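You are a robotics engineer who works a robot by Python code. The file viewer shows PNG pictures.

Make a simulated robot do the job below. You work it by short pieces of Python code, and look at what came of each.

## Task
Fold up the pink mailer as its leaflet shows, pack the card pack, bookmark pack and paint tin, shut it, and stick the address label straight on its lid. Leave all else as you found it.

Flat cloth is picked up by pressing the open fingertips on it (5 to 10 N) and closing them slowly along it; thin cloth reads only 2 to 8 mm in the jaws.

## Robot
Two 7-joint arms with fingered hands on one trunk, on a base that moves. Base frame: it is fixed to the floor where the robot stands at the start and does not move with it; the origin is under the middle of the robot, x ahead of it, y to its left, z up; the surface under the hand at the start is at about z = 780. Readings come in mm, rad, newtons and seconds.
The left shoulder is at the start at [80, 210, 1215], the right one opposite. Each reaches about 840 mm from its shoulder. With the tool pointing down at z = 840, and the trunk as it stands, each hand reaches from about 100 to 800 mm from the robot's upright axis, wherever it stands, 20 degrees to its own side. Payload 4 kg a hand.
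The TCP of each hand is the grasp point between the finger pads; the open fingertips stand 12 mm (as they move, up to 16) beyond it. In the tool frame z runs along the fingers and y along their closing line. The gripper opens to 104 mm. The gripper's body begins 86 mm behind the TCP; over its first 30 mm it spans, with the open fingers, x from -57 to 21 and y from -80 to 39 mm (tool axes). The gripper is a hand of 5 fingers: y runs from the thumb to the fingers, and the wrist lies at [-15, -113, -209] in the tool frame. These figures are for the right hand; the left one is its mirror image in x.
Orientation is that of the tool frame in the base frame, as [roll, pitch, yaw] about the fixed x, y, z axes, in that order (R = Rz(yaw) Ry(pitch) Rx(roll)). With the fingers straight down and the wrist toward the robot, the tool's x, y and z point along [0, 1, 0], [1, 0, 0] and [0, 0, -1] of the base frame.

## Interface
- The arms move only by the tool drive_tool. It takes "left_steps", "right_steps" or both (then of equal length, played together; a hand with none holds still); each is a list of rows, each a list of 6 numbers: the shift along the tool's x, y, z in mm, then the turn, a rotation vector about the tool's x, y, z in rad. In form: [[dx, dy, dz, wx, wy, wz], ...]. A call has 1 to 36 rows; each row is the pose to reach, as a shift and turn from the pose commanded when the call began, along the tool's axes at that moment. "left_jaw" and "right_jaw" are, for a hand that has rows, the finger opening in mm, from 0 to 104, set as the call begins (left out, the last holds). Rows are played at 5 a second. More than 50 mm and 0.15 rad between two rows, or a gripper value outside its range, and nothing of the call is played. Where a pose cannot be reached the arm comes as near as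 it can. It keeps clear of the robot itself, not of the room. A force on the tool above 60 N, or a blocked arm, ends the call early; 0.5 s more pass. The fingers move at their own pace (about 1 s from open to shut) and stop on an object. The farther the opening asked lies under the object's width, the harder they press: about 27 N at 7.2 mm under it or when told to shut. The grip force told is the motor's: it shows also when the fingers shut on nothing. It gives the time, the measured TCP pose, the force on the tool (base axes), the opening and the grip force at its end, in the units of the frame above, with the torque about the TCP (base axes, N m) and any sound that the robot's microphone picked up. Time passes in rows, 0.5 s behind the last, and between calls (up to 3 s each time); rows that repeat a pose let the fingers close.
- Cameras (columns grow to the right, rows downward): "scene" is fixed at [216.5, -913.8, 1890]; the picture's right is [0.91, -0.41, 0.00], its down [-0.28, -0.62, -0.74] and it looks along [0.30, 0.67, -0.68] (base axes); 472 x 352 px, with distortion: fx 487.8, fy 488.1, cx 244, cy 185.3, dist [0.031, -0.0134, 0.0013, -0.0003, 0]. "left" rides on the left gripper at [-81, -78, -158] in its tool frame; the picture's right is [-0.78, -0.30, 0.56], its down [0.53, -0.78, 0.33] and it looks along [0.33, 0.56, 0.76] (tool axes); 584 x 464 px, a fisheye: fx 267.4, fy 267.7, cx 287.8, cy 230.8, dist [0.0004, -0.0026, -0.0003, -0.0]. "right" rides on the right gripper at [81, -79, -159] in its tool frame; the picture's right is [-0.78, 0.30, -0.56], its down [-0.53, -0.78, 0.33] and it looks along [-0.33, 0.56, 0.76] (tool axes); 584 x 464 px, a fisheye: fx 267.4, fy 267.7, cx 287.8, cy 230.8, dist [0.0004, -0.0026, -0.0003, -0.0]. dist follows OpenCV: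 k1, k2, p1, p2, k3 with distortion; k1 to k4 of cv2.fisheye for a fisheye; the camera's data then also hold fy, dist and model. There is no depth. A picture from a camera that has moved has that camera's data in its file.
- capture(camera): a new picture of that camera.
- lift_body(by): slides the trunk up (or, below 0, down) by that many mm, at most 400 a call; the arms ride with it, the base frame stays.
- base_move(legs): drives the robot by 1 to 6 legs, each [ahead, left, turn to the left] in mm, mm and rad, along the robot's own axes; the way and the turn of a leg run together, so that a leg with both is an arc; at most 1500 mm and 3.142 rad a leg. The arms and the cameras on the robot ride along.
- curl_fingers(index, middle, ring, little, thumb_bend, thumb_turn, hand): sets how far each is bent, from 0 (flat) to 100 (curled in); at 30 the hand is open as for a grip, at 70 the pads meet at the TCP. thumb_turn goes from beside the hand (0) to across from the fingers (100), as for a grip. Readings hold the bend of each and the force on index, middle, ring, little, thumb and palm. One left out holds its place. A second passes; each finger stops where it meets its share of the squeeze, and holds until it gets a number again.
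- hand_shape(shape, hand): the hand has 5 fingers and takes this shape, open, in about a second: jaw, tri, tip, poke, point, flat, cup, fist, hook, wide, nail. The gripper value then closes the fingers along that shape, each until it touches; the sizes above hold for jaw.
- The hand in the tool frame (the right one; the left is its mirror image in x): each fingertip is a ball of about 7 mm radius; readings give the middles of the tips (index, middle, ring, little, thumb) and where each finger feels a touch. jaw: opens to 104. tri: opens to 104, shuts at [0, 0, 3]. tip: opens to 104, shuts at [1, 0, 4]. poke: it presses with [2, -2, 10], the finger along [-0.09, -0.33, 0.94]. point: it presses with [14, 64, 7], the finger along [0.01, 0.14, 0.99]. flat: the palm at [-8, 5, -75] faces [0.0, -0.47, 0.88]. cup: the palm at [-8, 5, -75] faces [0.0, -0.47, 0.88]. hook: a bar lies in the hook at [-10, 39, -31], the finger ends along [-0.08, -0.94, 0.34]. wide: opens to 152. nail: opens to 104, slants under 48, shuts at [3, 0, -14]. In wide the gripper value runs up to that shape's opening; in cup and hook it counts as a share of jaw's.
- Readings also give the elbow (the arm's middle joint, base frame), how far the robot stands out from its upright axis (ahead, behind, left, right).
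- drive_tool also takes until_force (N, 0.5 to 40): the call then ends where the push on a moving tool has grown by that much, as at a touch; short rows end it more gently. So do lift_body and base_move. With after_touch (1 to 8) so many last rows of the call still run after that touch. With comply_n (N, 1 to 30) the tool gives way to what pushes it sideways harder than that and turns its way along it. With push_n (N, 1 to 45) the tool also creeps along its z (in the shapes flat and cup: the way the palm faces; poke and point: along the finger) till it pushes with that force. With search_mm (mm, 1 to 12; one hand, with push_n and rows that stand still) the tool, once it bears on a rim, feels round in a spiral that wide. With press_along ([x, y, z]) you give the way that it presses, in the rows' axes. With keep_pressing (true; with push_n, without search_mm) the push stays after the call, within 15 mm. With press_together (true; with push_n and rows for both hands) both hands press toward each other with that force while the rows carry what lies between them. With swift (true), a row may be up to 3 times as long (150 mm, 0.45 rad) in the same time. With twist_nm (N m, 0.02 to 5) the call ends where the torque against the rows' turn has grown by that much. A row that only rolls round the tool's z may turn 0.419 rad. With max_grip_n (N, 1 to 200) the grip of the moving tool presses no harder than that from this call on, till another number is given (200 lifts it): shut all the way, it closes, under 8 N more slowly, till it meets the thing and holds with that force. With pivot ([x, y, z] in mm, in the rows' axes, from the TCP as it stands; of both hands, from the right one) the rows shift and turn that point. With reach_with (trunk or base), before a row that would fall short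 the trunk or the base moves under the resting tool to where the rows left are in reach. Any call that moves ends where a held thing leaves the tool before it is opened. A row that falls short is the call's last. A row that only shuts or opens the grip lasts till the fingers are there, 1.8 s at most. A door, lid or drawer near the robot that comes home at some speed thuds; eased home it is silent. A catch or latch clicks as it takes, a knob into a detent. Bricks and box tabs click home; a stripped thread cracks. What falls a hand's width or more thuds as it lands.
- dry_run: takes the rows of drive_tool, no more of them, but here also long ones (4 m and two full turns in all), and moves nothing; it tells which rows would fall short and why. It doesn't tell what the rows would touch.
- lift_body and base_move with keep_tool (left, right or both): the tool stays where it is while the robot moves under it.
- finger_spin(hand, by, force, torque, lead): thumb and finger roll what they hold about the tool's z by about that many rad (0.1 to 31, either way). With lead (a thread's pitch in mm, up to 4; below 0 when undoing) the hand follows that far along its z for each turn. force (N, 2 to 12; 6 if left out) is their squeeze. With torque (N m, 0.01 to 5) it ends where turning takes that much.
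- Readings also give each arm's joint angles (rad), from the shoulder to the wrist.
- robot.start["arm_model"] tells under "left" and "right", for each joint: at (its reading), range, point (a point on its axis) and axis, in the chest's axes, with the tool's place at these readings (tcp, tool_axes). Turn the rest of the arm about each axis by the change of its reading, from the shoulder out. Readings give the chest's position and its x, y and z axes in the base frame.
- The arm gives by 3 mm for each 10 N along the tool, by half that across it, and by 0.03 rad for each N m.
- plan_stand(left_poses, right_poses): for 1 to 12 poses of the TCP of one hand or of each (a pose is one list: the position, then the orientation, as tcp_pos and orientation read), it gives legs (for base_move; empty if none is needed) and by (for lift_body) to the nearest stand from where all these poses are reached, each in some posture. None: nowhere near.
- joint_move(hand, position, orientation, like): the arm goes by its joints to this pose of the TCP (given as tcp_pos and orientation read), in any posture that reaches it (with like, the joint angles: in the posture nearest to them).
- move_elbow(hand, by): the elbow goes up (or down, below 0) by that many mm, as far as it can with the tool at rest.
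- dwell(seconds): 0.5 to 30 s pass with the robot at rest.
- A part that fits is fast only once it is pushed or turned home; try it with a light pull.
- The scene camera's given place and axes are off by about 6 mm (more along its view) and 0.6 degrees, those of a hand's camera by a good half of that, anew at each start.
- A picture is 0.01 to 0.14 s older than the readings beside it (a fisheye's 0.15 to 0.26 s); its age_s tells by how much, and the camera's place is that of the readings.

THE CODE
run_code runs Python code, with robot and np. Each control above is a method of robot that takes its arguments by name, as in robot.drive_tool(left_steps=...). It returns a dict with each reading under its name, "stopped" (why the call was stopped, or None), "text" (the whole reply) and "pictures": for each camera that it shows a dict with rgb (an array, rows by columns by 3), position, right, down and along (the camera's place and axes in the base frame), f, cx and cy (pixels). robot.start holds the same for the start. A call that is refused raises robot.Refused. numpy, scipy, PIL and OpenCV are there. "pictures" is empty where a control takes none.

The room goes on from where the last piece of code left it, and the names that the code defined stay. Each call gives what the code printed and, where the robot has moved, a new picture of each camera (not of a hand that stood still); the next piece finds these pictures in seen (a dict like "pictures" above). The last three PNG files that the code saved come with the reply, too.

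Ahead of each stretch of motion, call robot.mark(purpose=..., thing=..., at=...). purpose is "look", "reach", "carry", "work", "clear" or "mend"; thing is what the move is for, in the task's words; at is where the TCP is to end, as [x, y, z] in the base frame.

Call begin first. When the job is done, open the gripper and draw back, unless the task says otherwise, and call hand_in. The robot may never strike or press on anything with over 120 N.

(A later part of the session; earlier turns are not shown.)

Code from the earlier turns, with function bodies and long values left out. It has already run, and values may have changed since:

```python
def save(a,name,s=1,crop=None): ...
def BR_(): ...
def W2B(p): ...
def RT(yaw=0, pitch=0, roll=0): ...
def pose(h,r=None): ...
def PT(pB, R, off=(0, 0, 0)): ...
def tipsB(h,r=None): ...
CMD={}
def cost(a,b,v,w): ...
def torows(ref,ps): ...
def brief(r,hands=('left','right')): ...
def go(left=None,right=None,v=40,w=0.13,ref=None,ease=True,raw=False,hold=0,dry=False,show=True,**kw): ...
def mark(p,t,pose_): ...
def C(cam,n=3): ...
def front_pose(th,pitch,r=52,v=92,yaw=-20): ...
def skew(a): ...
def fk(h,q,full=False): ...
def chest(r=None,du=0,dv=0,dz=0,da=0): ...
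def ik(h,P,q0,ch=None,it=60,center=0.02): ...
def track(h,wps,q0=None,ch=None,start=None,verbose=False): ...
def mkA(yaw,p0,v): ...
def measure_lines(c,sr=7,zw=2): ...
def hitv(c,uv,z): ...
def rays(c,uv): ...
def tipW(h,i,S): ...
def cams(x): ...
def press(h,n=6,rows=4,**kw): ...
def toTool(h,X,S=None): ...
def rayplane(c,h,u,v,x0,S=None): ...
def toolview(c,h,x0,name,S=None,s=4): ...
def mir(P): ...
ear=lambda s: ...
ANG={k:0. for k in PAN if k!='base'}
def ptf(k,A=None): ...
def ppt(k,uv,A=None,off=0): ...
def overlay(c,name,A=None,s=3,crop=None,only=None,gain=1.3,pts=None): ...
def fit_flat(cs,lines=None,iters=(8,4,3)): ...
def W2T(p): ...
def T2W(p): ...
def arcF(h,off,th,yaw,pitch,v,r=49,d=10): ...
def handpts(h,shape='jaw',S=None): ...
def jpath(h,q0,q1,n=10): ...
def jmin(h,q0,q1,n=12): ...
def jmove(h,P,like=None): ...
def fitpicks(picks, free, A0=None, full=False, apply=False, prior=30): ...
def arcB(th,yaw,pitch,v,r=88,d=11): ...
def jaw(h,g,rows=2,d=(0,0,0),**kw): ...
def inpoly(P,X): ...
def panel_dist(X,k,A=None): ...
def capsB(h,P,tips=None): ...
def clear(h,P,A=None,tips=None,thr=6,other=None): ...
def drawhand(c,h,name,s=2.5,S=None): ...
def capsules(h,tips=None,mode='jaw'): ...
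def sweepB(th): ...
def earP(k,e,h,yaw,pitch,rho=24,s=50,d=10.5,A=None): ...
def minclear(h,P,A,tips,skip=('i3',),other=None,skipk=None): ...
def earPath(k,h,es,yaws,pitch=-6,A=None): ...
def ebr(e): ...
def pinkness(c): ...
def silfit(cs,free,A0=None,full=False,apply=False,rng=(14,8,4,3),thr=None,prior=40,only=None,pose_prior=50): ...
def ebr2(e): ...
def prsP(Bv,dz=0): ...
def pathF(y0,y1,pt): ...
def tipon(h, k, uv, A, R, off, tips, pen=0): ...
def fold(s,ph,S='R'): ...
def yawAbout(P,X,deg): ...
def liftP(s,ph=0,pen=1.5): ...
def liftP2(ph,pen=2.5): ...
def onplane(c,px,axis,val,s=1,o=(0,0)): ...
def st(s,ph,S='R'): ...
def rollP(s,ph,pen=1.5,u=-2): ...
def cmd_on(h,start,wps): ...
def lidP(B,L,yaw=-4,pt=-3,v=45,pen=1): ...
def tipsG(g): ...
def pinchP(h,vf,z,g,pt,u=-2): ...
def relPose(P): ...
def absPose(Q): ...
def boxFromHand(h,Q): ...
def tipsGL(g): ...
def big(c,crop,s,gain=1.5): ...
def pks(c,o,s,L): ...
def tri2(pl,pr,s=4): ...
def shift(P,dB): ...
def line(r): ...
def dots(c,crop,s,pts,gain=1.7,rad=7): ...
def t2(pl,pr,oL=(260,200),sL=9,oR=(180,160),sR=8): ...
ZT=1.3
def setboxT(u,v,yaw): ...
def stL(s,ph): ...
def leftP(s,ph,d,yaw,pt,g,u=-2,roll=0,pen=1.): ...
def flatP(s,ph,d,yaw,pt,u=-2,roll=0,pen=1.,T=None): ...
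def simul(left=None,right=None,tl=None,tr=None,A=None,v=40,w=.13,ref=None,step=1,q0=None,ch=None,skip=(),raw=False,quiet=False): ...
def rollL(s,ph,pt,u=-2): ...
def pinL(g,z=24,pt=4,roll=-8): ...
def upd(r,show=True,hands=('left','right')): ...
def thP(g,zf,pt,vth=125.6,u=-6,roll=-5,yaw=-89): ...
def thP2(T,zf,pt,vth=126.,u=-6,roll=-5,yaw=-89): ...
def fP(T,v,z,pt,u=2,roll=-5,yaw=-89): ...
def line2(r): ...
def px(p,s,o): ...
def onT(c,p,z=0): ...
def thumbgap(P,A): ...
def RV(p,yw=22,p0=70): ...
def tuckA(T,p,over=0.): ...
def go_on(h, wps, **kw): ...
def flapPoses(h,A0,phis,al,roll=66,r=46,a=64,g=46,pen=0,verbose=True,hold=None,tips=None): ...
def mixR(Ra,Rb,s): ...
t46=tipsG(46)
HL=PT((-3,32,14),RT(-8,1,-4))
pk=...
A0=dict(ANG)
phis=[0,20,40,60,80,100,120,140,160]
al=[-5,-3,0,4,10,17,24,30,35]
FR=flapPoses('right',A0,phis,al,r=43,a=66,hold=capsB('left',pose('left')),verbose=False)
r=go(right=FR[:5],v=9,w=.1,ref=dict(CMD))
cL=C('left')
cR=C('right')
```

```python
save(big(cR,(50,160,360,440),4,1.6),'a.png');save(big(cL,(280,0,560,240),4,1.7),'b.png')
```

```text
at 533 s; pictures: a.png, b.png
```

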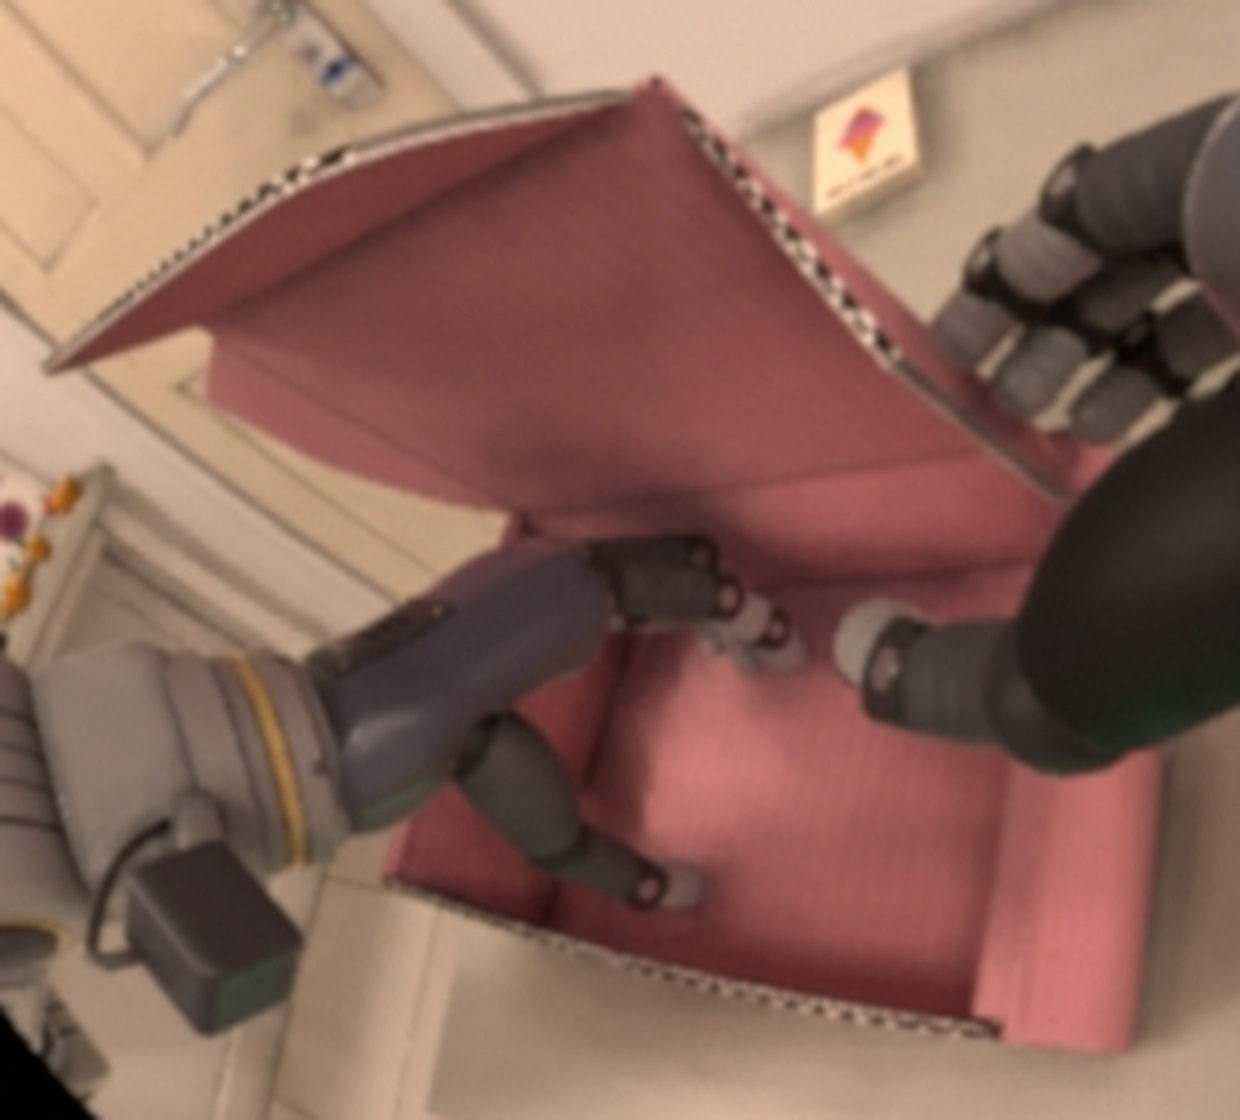

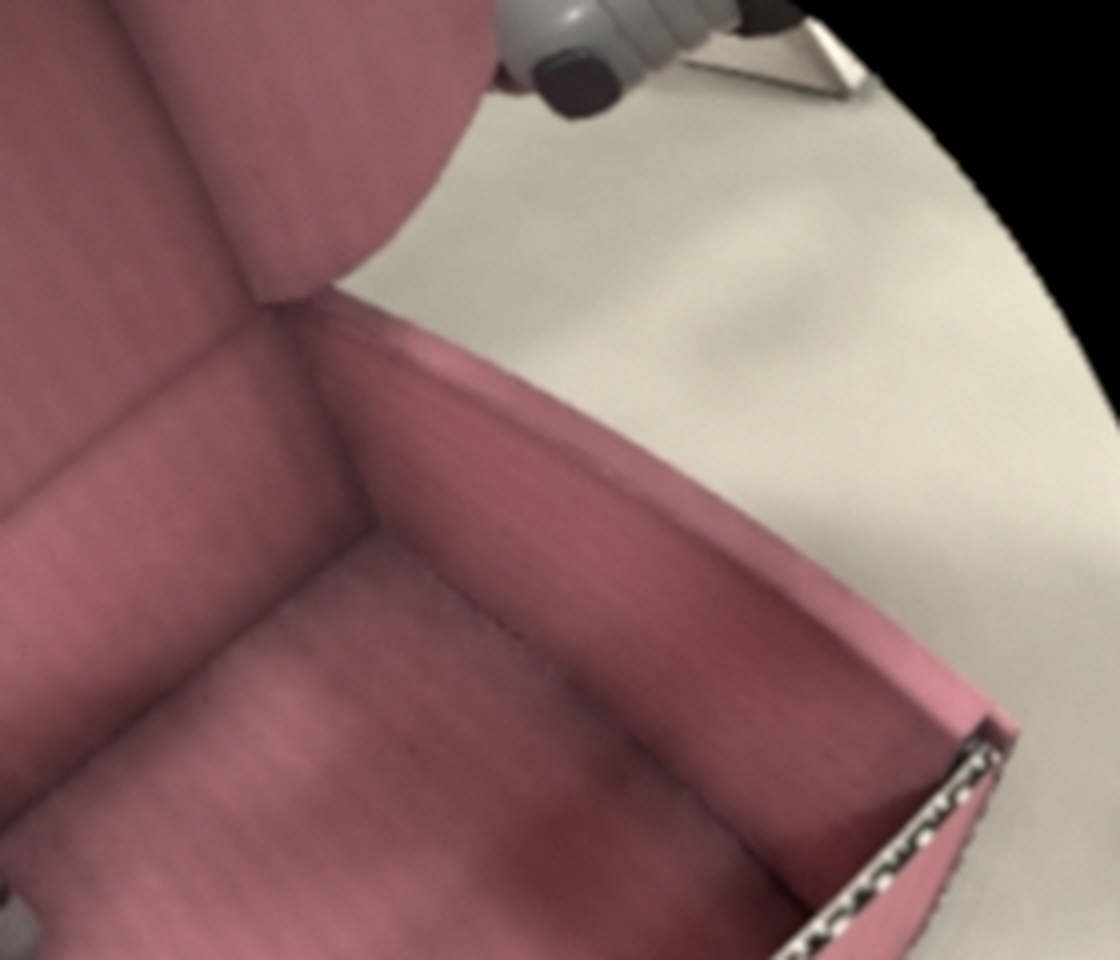

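```python
pk=pks(cL,(280,0),4,[('L',(142.7,-104.5),(262,303)),('F',(-141.4,-112.5),(990,750)),('sR',(-74.6,-183.5),(1020,732)),('base',(73,-107),(375,522))])
pk+=pks(cL,(0,0),2,[('F',(-141.4,112.5),(372,843)),('fL',(263,164),(30,512))])
pk+=pks(cR,(50,160),4,[('L',(287.7,-104.5),(657,80)),('fR',(263,-164),(893,360)),('F',(-141.4,-112.5),(998,1032)),('base',(-75,-117.5),(1132,1048)),('F',(-141.4,112.5),(388,880)),('fL',(263,164),(207,400)),('T',(345,93),(48,368))])
fitpicks(pk,['L','fR','T'],{'L':10,'fR':62},full=True)
A1,_,_=fitpicks(pk,['L','fR','T'],{'L':10,'fR':62})
R_,t_=ptf('fR',A1);print(((tipsB('right')-t_)@R_-[142.7,-104.5,ZT]).round(1))
print(np.round(W2B(CMD['right'][0]),1))
```

```text
pose [-2.   1.9 -0.5 -2.5 -0.5  0.2] {'L': np.float64(10.8), 'fR': np.float64(50.9), 'T': np.float64(41.4)} res [[-0.6, 0.8], [0.9, -0.4], [-2.3, -0.5], [1.7, 2.1], [2.7, -0.5], [-2.2, -3.4], [-0.6, 3.0], [-0.2, -0.2], [-1.5, -0.3], [0.5, 1.0], [1.5, 0.8], [-0.8, -1.8], [-0.2, 0.1]]
pose [-2.1  2.1 -0.6] {'L': np.float64(10.8), 'fR': np.float64(51.5), 'T': np.float64(43.7)} res [[-0.7, -1.2], [2.6, -1.7], [-0.6, -1.8], [1.2, 1.0], [-0.9, 0.2], [-6.3, -6.3], [-0.6, 0.9], [-0.2, -0.2], [-1.9, 0.2], [-0.2, 1.1], [-0.4, 0.2], [-2.8, -3.5], [-1.8, 0.3]]
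[[ 74.7 -24.9  -1.5]
 [ 60.6 -33.3  -4.4]
 [ 46.3 -42.3 -11.2]
 [ 37.5 -54.4 -22.7]
 [ 80.5 -69.   41.9]]
[  11.9 -122.5  136.3]
at 533 s; pictures: none, as the robot has not moved
```

```python
def tipP(h,p,al,roll=66,g=46):
    sg=1 if h=='right' else -1
    return PT(p,RT(-sg*al,0,sg*roll),(tipsG(g) if sg>0 else tipsGL(g))[0])
print(np.round(W2B(CMD['right'][0]+CMD['right'][1]@t46[0]),1))
W=[tipP('right',(41,-110,139),15),tipP('right',(43,-96,138),22),tipP('right',(51,-78,136),30)]
for P,(L_,f_) in zip(W,[(8,100),(3,125),(-6,145)]): print(clear('right',P,{**A0,'L':L_,'fR':f_},t46,thr=8,other=capsB('left',pose('left'))))
mark('work','pink mailer lid right flap',W[-1])
r=go(right=W,v=8,w=.1,ref=dict(CMD))
print(r['left_contact_force'],r['left_finger forces'])
cL=C('left');cR=C('right')
save(big(cR,(50,120,360,440),4,1.6),'a.png');save(big(cL,(0,0,584,464),2,1.7),'b.png')
```

```text
[  42.8 -121.6  140.1]
{'fR:i3': 0, 'fR:m3': 7}
{'fR:i3': 0, 'fR:m3': 7}
{'fR:i3': 1, 'fR:m2': 7, 'fR:m3': 6}
t 535.6 stopped: None {}
  right tcpB [20.7, -63.2, 132.6] F(B) [-0.8, -0.7, 0.6] ff [1.8, 0.0, 0.1, 0.0, 0.0, 0.1] gap 45.8 grip 0.0
     tips [[48.9, -72.1, 136.8], [47.3, -78.6, 121.5], [42.2, -88.6, 107.2], [35.9, -103.8, 98.0], [-5.2, -45.3, 131.5]] elbowB [-383.0, -388.0, 256.0] q [1.4, 1.37, -1.88, 1.99, 0.07, -0.38, 2.6]
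   ['left_touch: [-, [16.0, 41.9, 10.9], -, -, [2.1, -48.7, 10.8]]', 'right_touch: [[10.2, 31.6, 11.8], -, -, -, -]', "right joints allow a turn about the tool's z of: [0.524, -6.283]"]
[0.6, 2.2, 14.6] [0.0, 2.6, 0.0, 0.1, 12.3, 0.1]
at 536 s; pictures: scene, right, a.png, b.png
```

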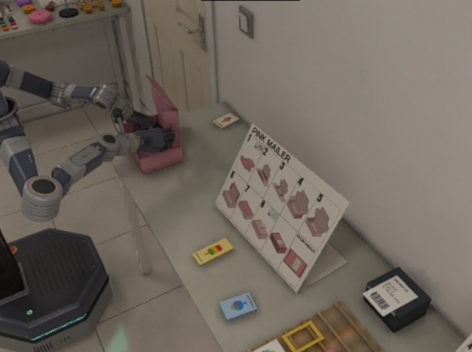

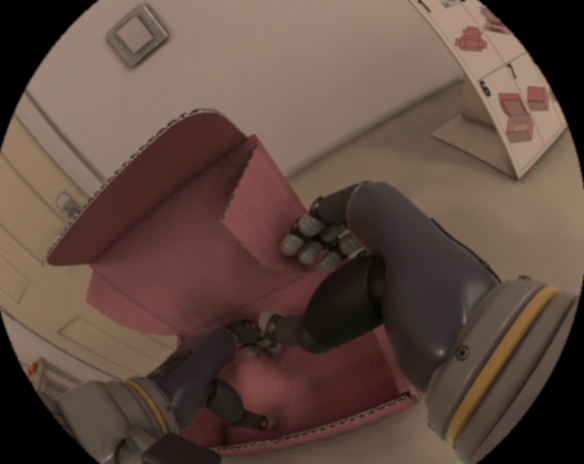

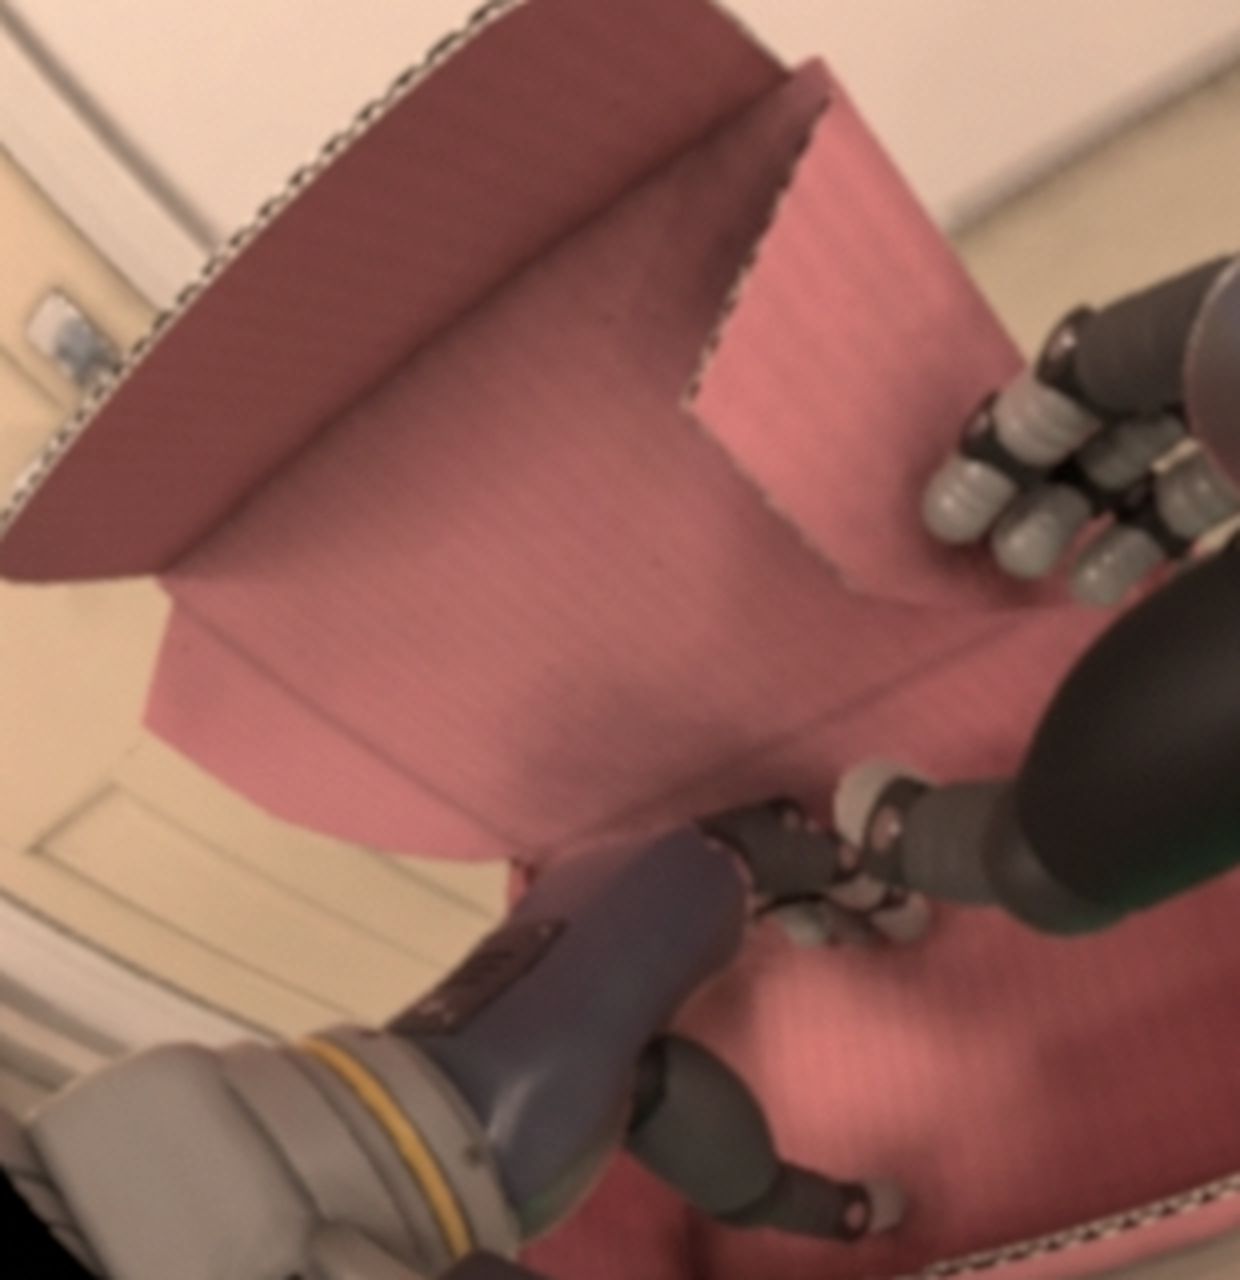

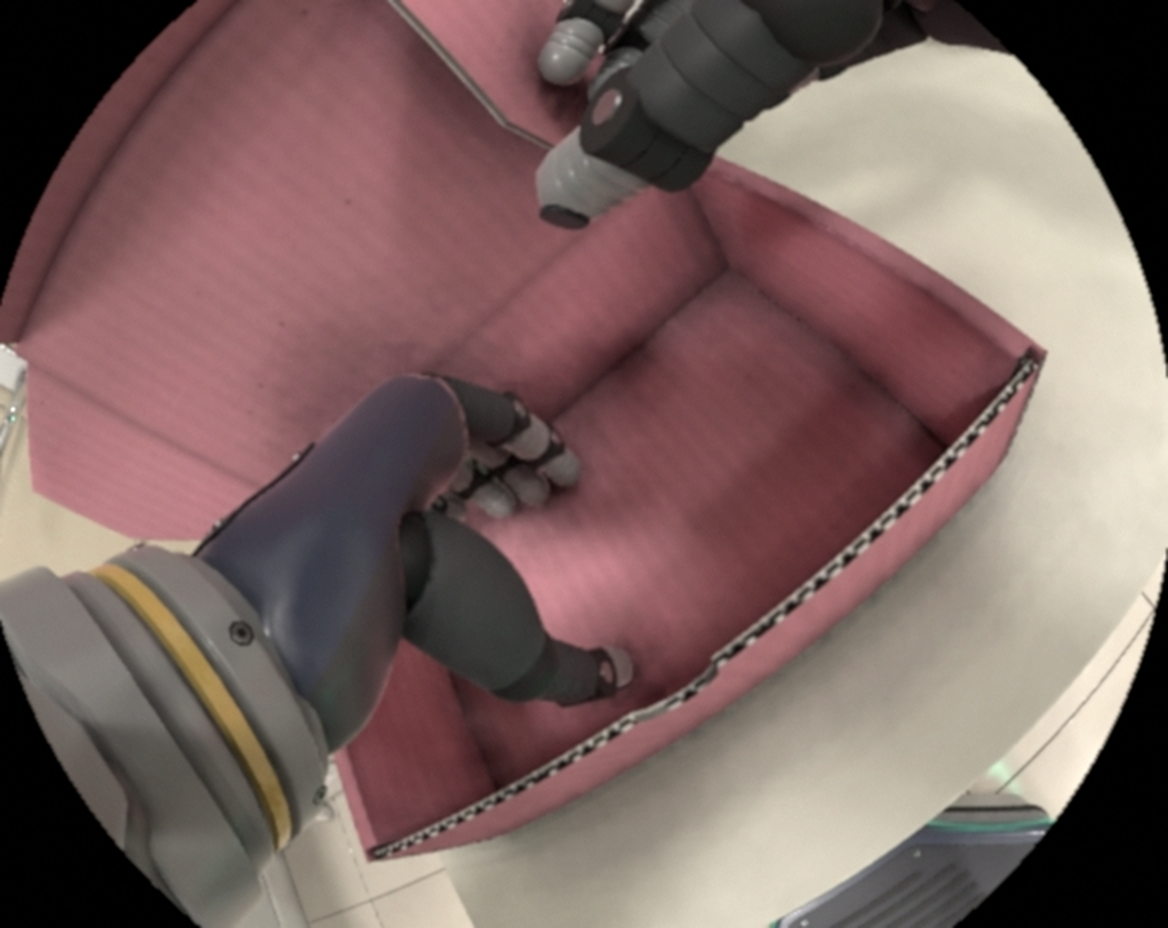

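```python
pk=pks(cL,(0,0),2,[('F',(-141.4,-112.5),(1030,362)),('sR',(-74.6,-183.5),(1047,351)),('base',(73,-107),(727,268)),('F',(-141.4,112.5),(376,855)),('fL',(263,164),(35,490)),('L',(287.7,104.5),(17,352))])
pk+=pks(cR,(50,120),4,[('L',(287.7,-104.5),(817,58)),('fR',(263,-164),(688,405)),('fL',(263,164),(143,722)),('L',(287.7,104.5),(157,583)),('L',(142.7,104.5),(528,858))])
fitpicks(pk,['L','fR'],{'L':0,'fR':145},full=True)
A1,R_b,t_b=fitpicks(pk,['L','fR'],{'L':0,'fR':145},apply=True)
R_,t_=ptf('fR',A1);print(((tipsB('right')-t_)@R_-[142.7,-104.5,ZT]).round(1))
overlay(cR,'a.png',s=2);overlay(cL,'b.png',s=2)
```

```text
pose [-0.9  8.7  2.2 -0.9 -0.5  0.7] {'L': np.float64(0.1), 'fR': np.float64(138.3)} res [[1.2, -0.5], [-3.2, 0.2], [1.3, 1.9], [0.7, 0.2], [-3.1, -1.3], [-0.8, 0.7], [-1.4, 0.9], [0.0, -0.2], [-0.4, -1.2], [1.2, 0.2], [3.9, -2.7]]
pose [-0.2  8.9  2.3] {'L': np.float64(0.5), 'fR': np.float64(139.4)} res [[1.3, -0.4], [-3.2, 0.3], [0.2, 1.1], [0.2, 0.5], [-6.4, -1.4], [-4.3, -0.2], [-0.3, -0.3], [-0.0, 0.0], [-2.6, -1.3], [-1.0, 0.2], [2.5, -3.4]]
[[ 67.1 -35.4  -8.3]
 [ 51.9 -31.8 -13.8]
 [ 37.6 -28.  -24.3]
 [ 28.3 -21.1 -39.3]
 [ 61.8 -91.9 -29.6]]
at 536 s; pictures: a.png, b.png
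```

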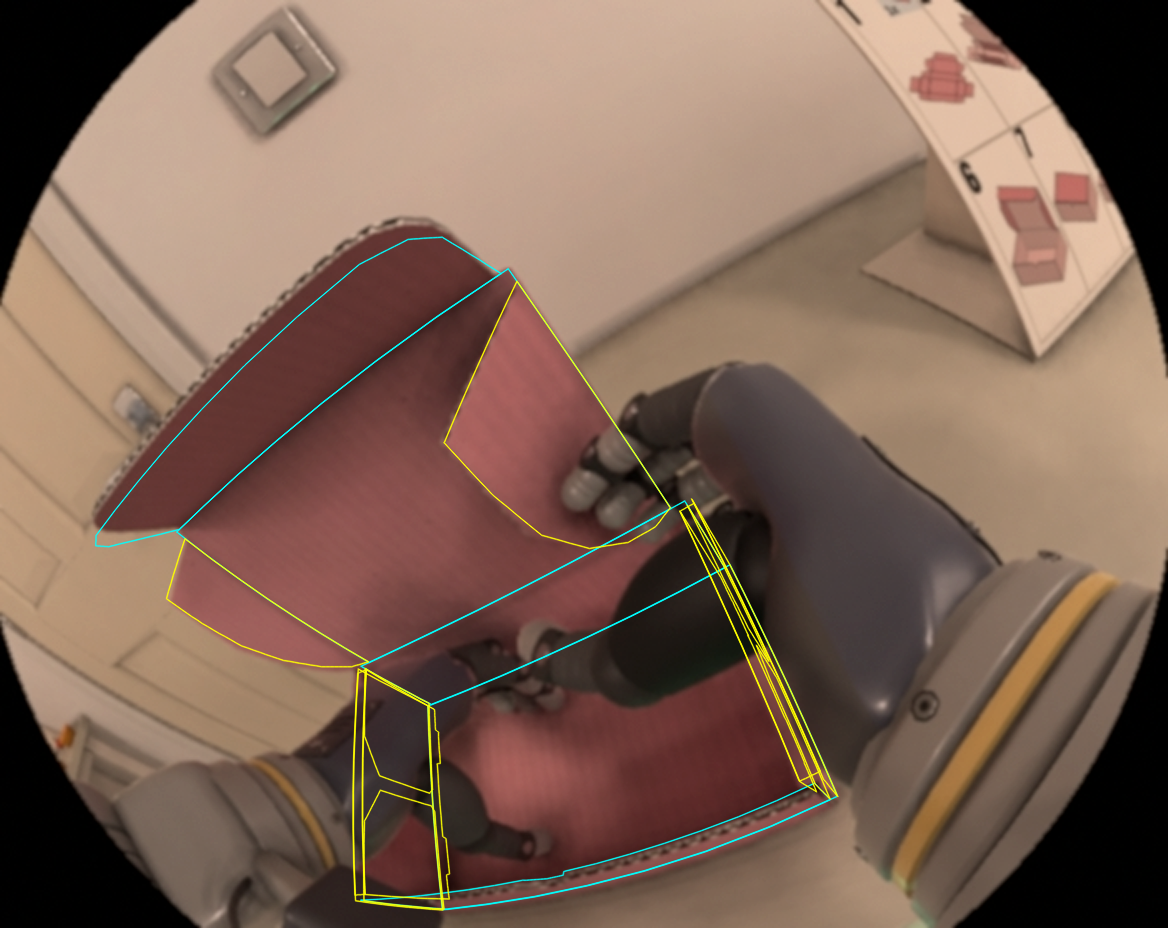

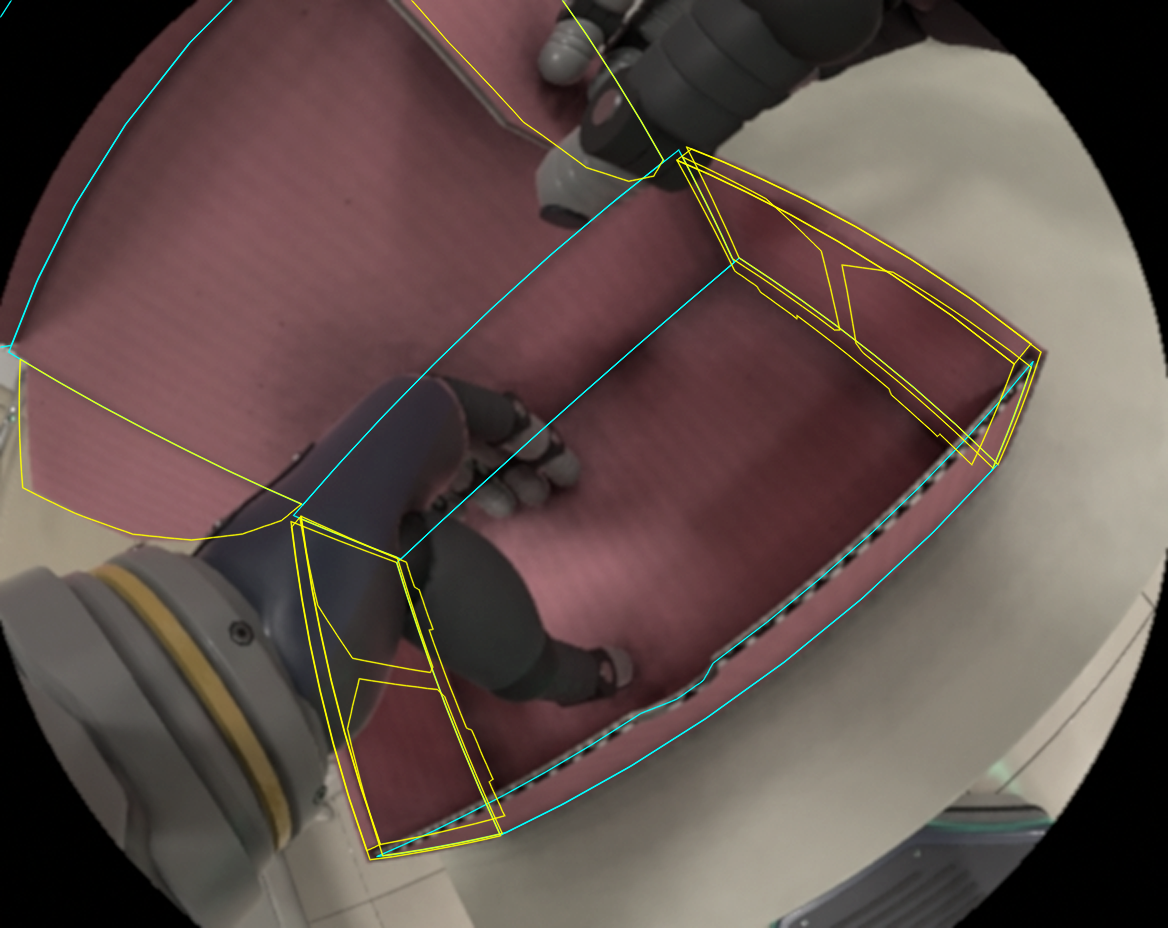

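```python
ANG['T']=44
print(tipsB('right').round(1)[0],np.round(W2B(CMD['right'][0]+CMD['right'][1]@t46[0]),1),tipsB('left').round(1))
oth=capsB('left',pose('left'))
for p,al_,L_,f_ in [((56,-72,135),33,-2,152),((66,-63,133),33,-6,167),((66,-63,133),37,-6,167),((66,-63,133),40,-6,167)]:
    for rl in (66,56):
        P=tipP('right',p,al_,rl);print(p,al_,rl,clear('right',P,{**ANG,'L':L_,'fR':f_},t46,thr=6,other=oth))
```

```text
[ 45.8 -83.  136.8] [ 47.6 -88.9 136. ] [[ 37.4   7.   11.3]
 [ 41.4  22.6  11.4]
 [ 47.2  39.6  13. ]
 [ 50.7  54.9  24.8]
 [-43.8  31.6   9.9]]
(56, -72, 135) 33 66 {'fR:i2': 1, 'fR:i3': -6, 'fR:m2': 0, 'fR:m3': 0}
(56, -72, 135) 33 56 {'fR:i2': 0, 'fR:i3': -6, 'fR:m2': 1, 'fR:m3': 2}
(66, -63, 133) 33 66 {'L:m2': 3, 'L:m3': 4, 'fR:i2': 0, 'fR:i3': -4, 'fR:m2': -5, 'fR:m3': -3, 'fR:r2': 2, 'fR:r3': 4}
(66, -63, 133) 33 56 {'L:m2': 4, 'L:m3': 5, 'fR:i2': 0, 'fR:i3': -4, 'fR:m2': -3, 'fR:m3': -2, 'fR:r2': 5}
(66, -63, 133) 37 66 {'L:m2': 4, 'L:m3': 6, 'fR:i2': 1, 'fR:i3': -4, 'fR:m2': -3, 'fR:m3': -2, 'fR:r2': 4, 'fR:r3': 6}
(66, -63, 133) 37 56 {'L:m2': 6, 'fR:i2': 0, 'fR:i3': -4, 'fR:m2': -2, 'fR:m3': 0, 'hand:wrist-cam': 21}
(66, -63, 133) 40 66 {'L:m2': 6, 'fR:i2': 2, 'fR:i3': -4, 'fR:m2': -2, 'fR:m3': -1, 'fR:r2': 6, 'hand:wrist-cam': 19}
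(66, -63, 133) 40 56 {'fR:i2': 1, 'fR:i3': -4, 'fR:m2': 0, 'fR:m3': 1, 'hand:wrist-cam': 12}
at 536 s; pictures: none, as the robot has not moved
```

```python
W=[tipP('right',(55,-78,134),34,64),tipP('right',(66,-69,132),38,62)]
mark('work','pink mailer lid right flap',W[-1])
r=go(right=W,v=7,w=.08,ref=dict(CMD))
print(r['left_contact_force'],r['left_finger forces'])
cL=C('left');cR=C('right')
save(big(cR,(50,120,360,440),4,1.6),'a.png');save(big(cL,(0,0,584,464),2,1.7),'b.png')
```

```text
t 537.4 stopped: None {}
  right tcpB [38.5, -52.9, 128.8] F(B) [-1.7, -0.6, -0.1] ff [1.5, 0.0, 0.0, 0.0, 0.0, 0.0] gap 45.8 grip 0.0
     tips [[65.4, -65.3, 132.4], [62.3, -72.3, 117.7], [55.2, -82.3, 104.2], [46.5, -97.0, 96.2], [15.3, -31.6, 127.6]] elbowB [-355.0, -368.0, 238.0] q [1.24, 1.32, -1.81, 1.99, 0.15, -0.67, 2.52]
   ['left_touch: [-, [15.5, 41.5, 10.7], -, -, [2.1, -48.8, 10.9]]', 'right_touch: [[9.2, 29.8, 11.6], -, -, -, -]', "right joints allow a turn about the tool's z of: [2.618, -6.283]"]
[0.2, 2.0, 13.4] [0.1, 3.1, 0.0, 0.0, 10.7, 0.1]
at 537 s; pictures: scene, right, a.png, b.png
```

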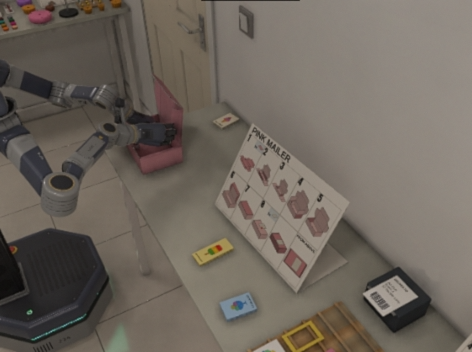

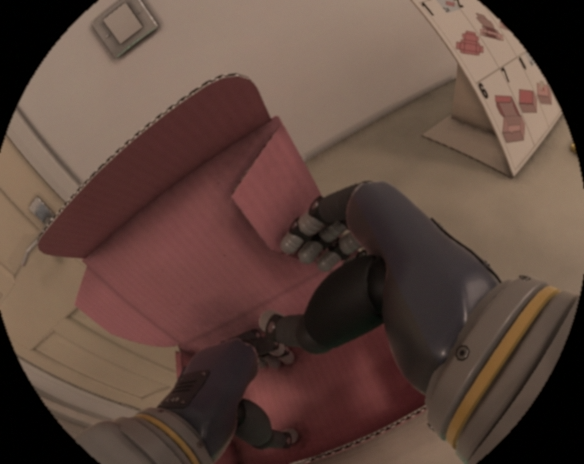

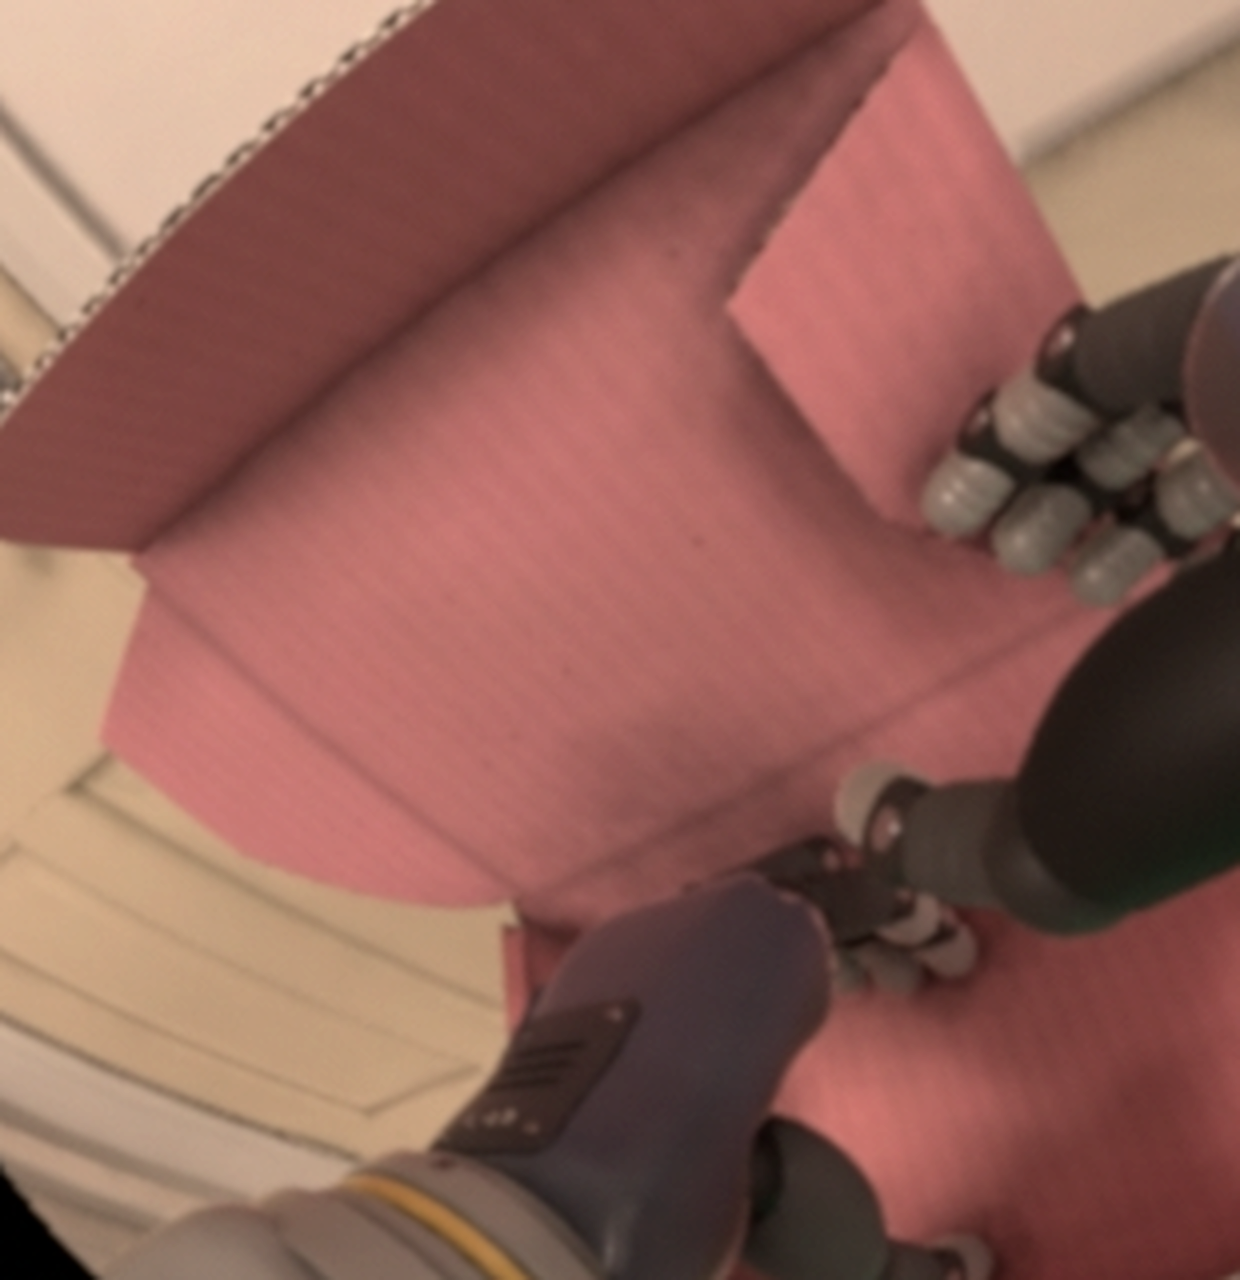

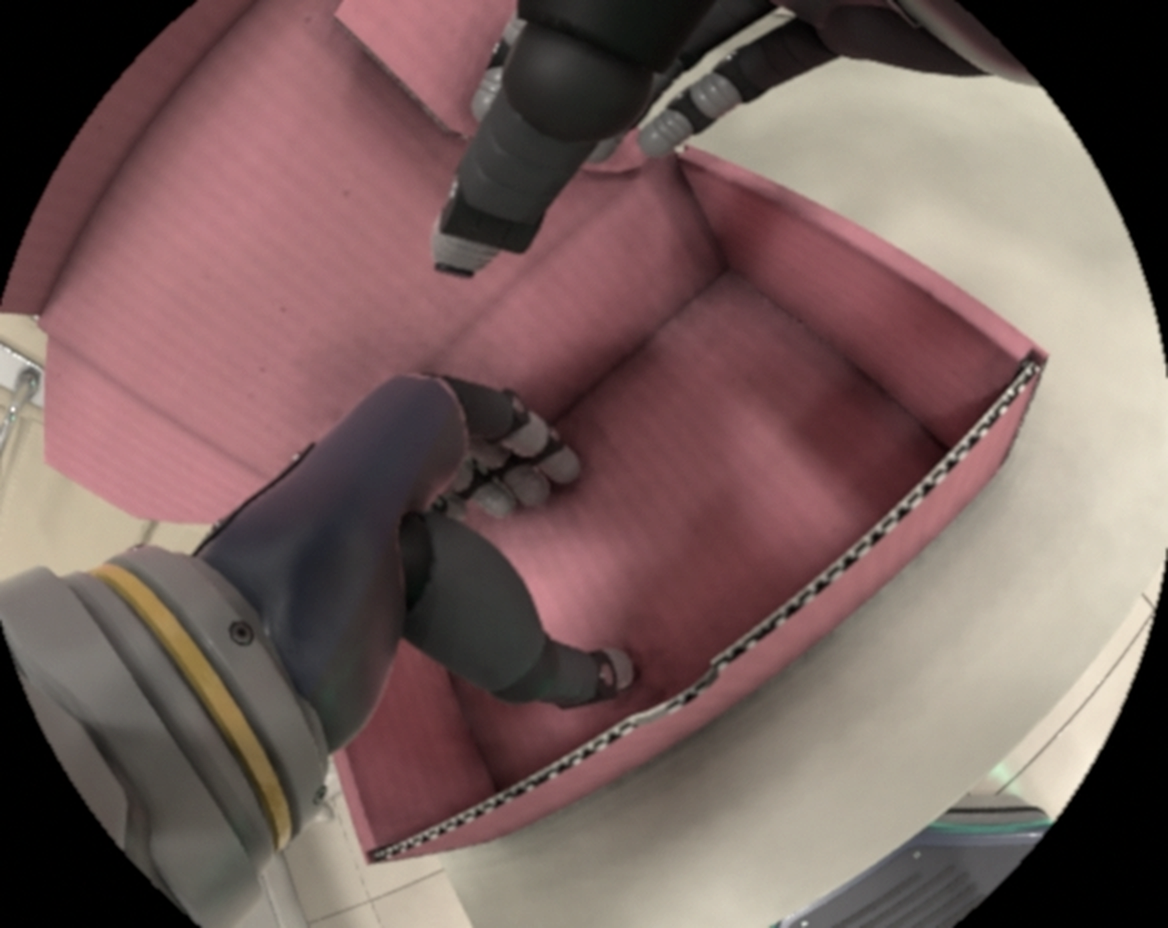

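```python
pk=pks(cL,(0,0),2,[('F',(-141.4,-112.5),(1031,365)),('base',(73,-107),(727,268)),('F',(-141.4,112.5),(376,857)),('fL',(263,164),(45,462)),('L',(287.7,104.5),(38,323)),('fR',(263,-164),(335,15))])
pk+=pks(cR,(50,120),4,[('fR',(263,-164),(727,305)),('fL',(263,164),(102,742)),('L',(287.7,104.5),(131,562)),('L',(142.7,104.5),(530,900))])
A1,R_b,t_b=fitpicks(pk,['L','fR','B'],{'L':-5,'fR':165},prior=15)
R_,t_=ptf('fR',A1);print(((tipsB('right')-t_)@R_-[142.7,-104.5,ZT]).round(1))
```

```text
pose [-0.2  0.3 -0.1] {'L': np.float64(-4.5), 'fR': np.float64(153.7), 'B': np.float64(86.4)} res [[1.1, -1.0], [0.2, 1.4], [-0.6, -0.0], [-4.4, -2.8], [-2.5, -0.5], [-1.6, -10.7], [-0.8, -0.2], [-4.2, -3.1], [-1.7, 0.1], [-0.2, 0.1]]
[[ 60.5 -44.9  -2.4]
 [ 45.4 -39.1  -6.4]
 [ 31.1 -32.4 -15.5]
 [ 21.9 -22.6 -28.7]
 [ 48.5 -96.8 -31.3]]
at 537 s; pictures: none, as the robot has not moved
```

```python
W=[tipP('right',(48,-82,134),32,64),tipP('right',(34,-100,136),24,62),tipP('right',(26,-116,138),18,58),tipP('right',(20,-126,140),16,55)]
mark('clear','pink mailer lid right flap',W[-1])
r=go(right=W,v=16,w=.11,ref=dict(CMD))
cL=C('left');cR=C('right')
overlay(cR,'a.png',{**ANG,'fR':90},s=2);overlay(cL,'b.png',{**ANG,'fR':90},s=2)
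```

```text
t 541.2 stopped: None {}
  right tcpB [-8.7, -119.7, 135.1] F(B) [-0.1, 0.4, -0.3] ff [0.1, 0.0, 0.0, 0.0, 0.0, 0.0] gap 46.0 grip 0.1
     tips [[22.8, -121.8, 137.8], [20.3, -130.1, 124.4], [17.1, -143.6, 112.5], [14.3, -161.3, 106.6], [-38.3, -108.8, 133.4]] elbowB [-428.0, -300.0, 92.0] q [1.45, 0.8, -1.18, 1.85, 1.32, -1.04, 0.7]
   ['left_touch: [-, [17.2, 41.0, 10.3], -, -, [1.6, -49.7, 11.1]]', "right joints allow a turn about the tool's z of: [2.967, -3.142]"]
at 541 s; pictures: scene, right, a.png, b.png
```

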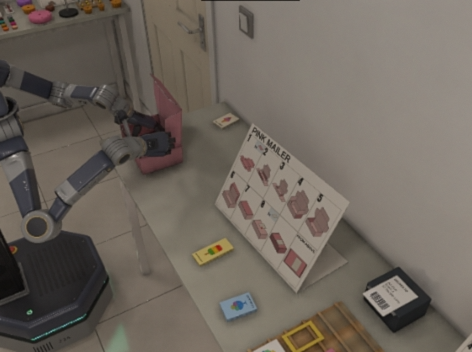

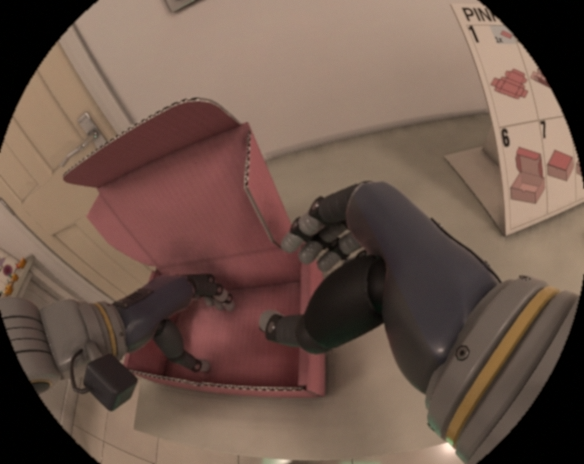

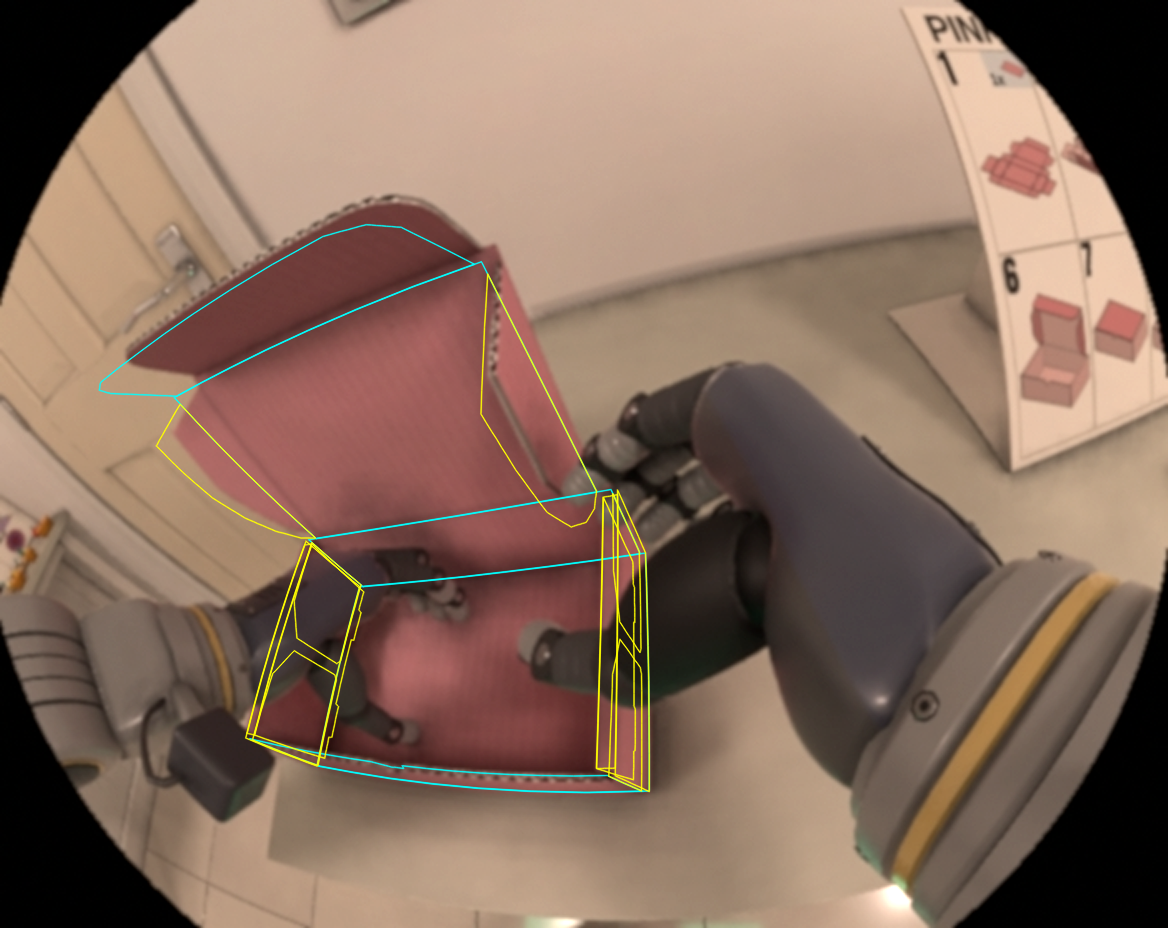

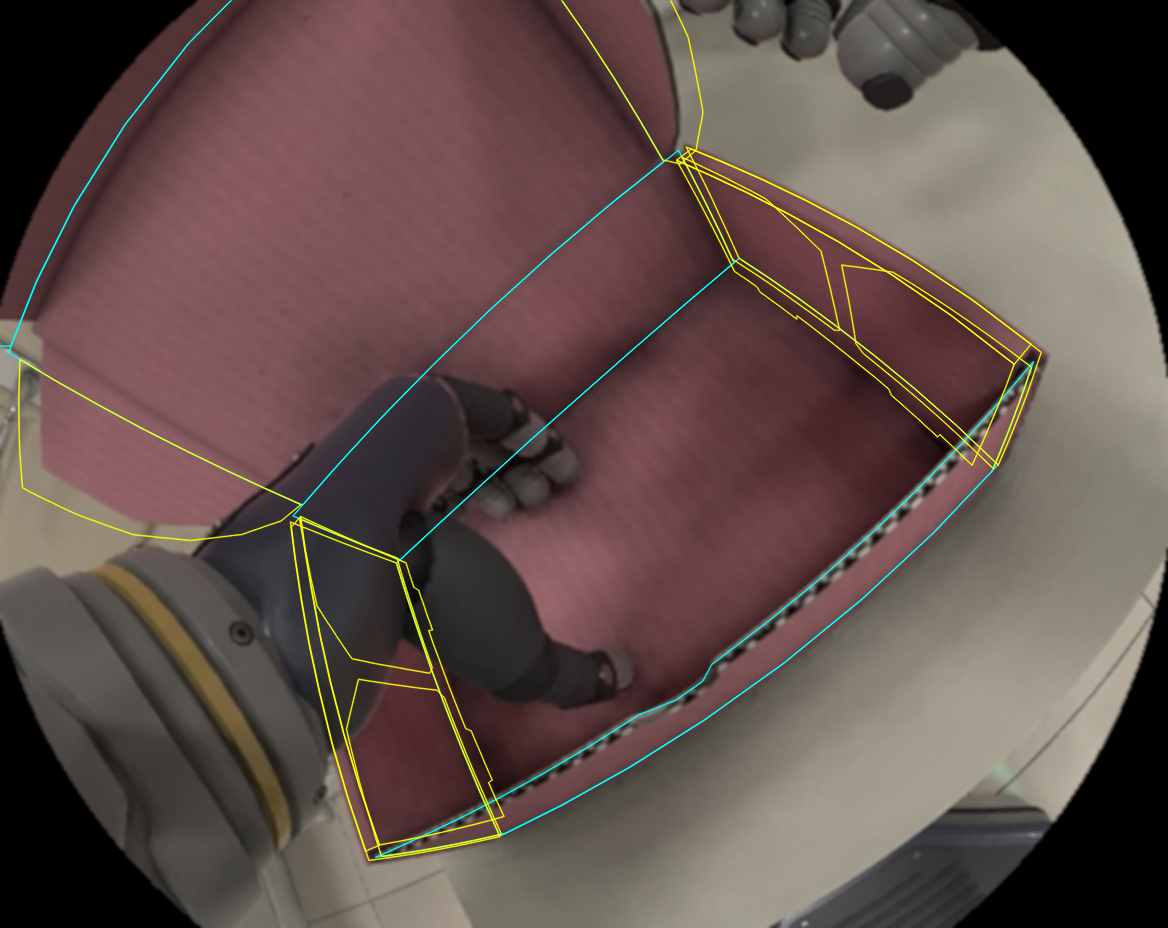

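```python
save(big(cR,(50,80,360,420),4,1.6),'a.png');save(big(cL,(260,0,440,130),6,1.7),'b.png')
```

```text
at 541 s; pictures: a.png, b.png
```

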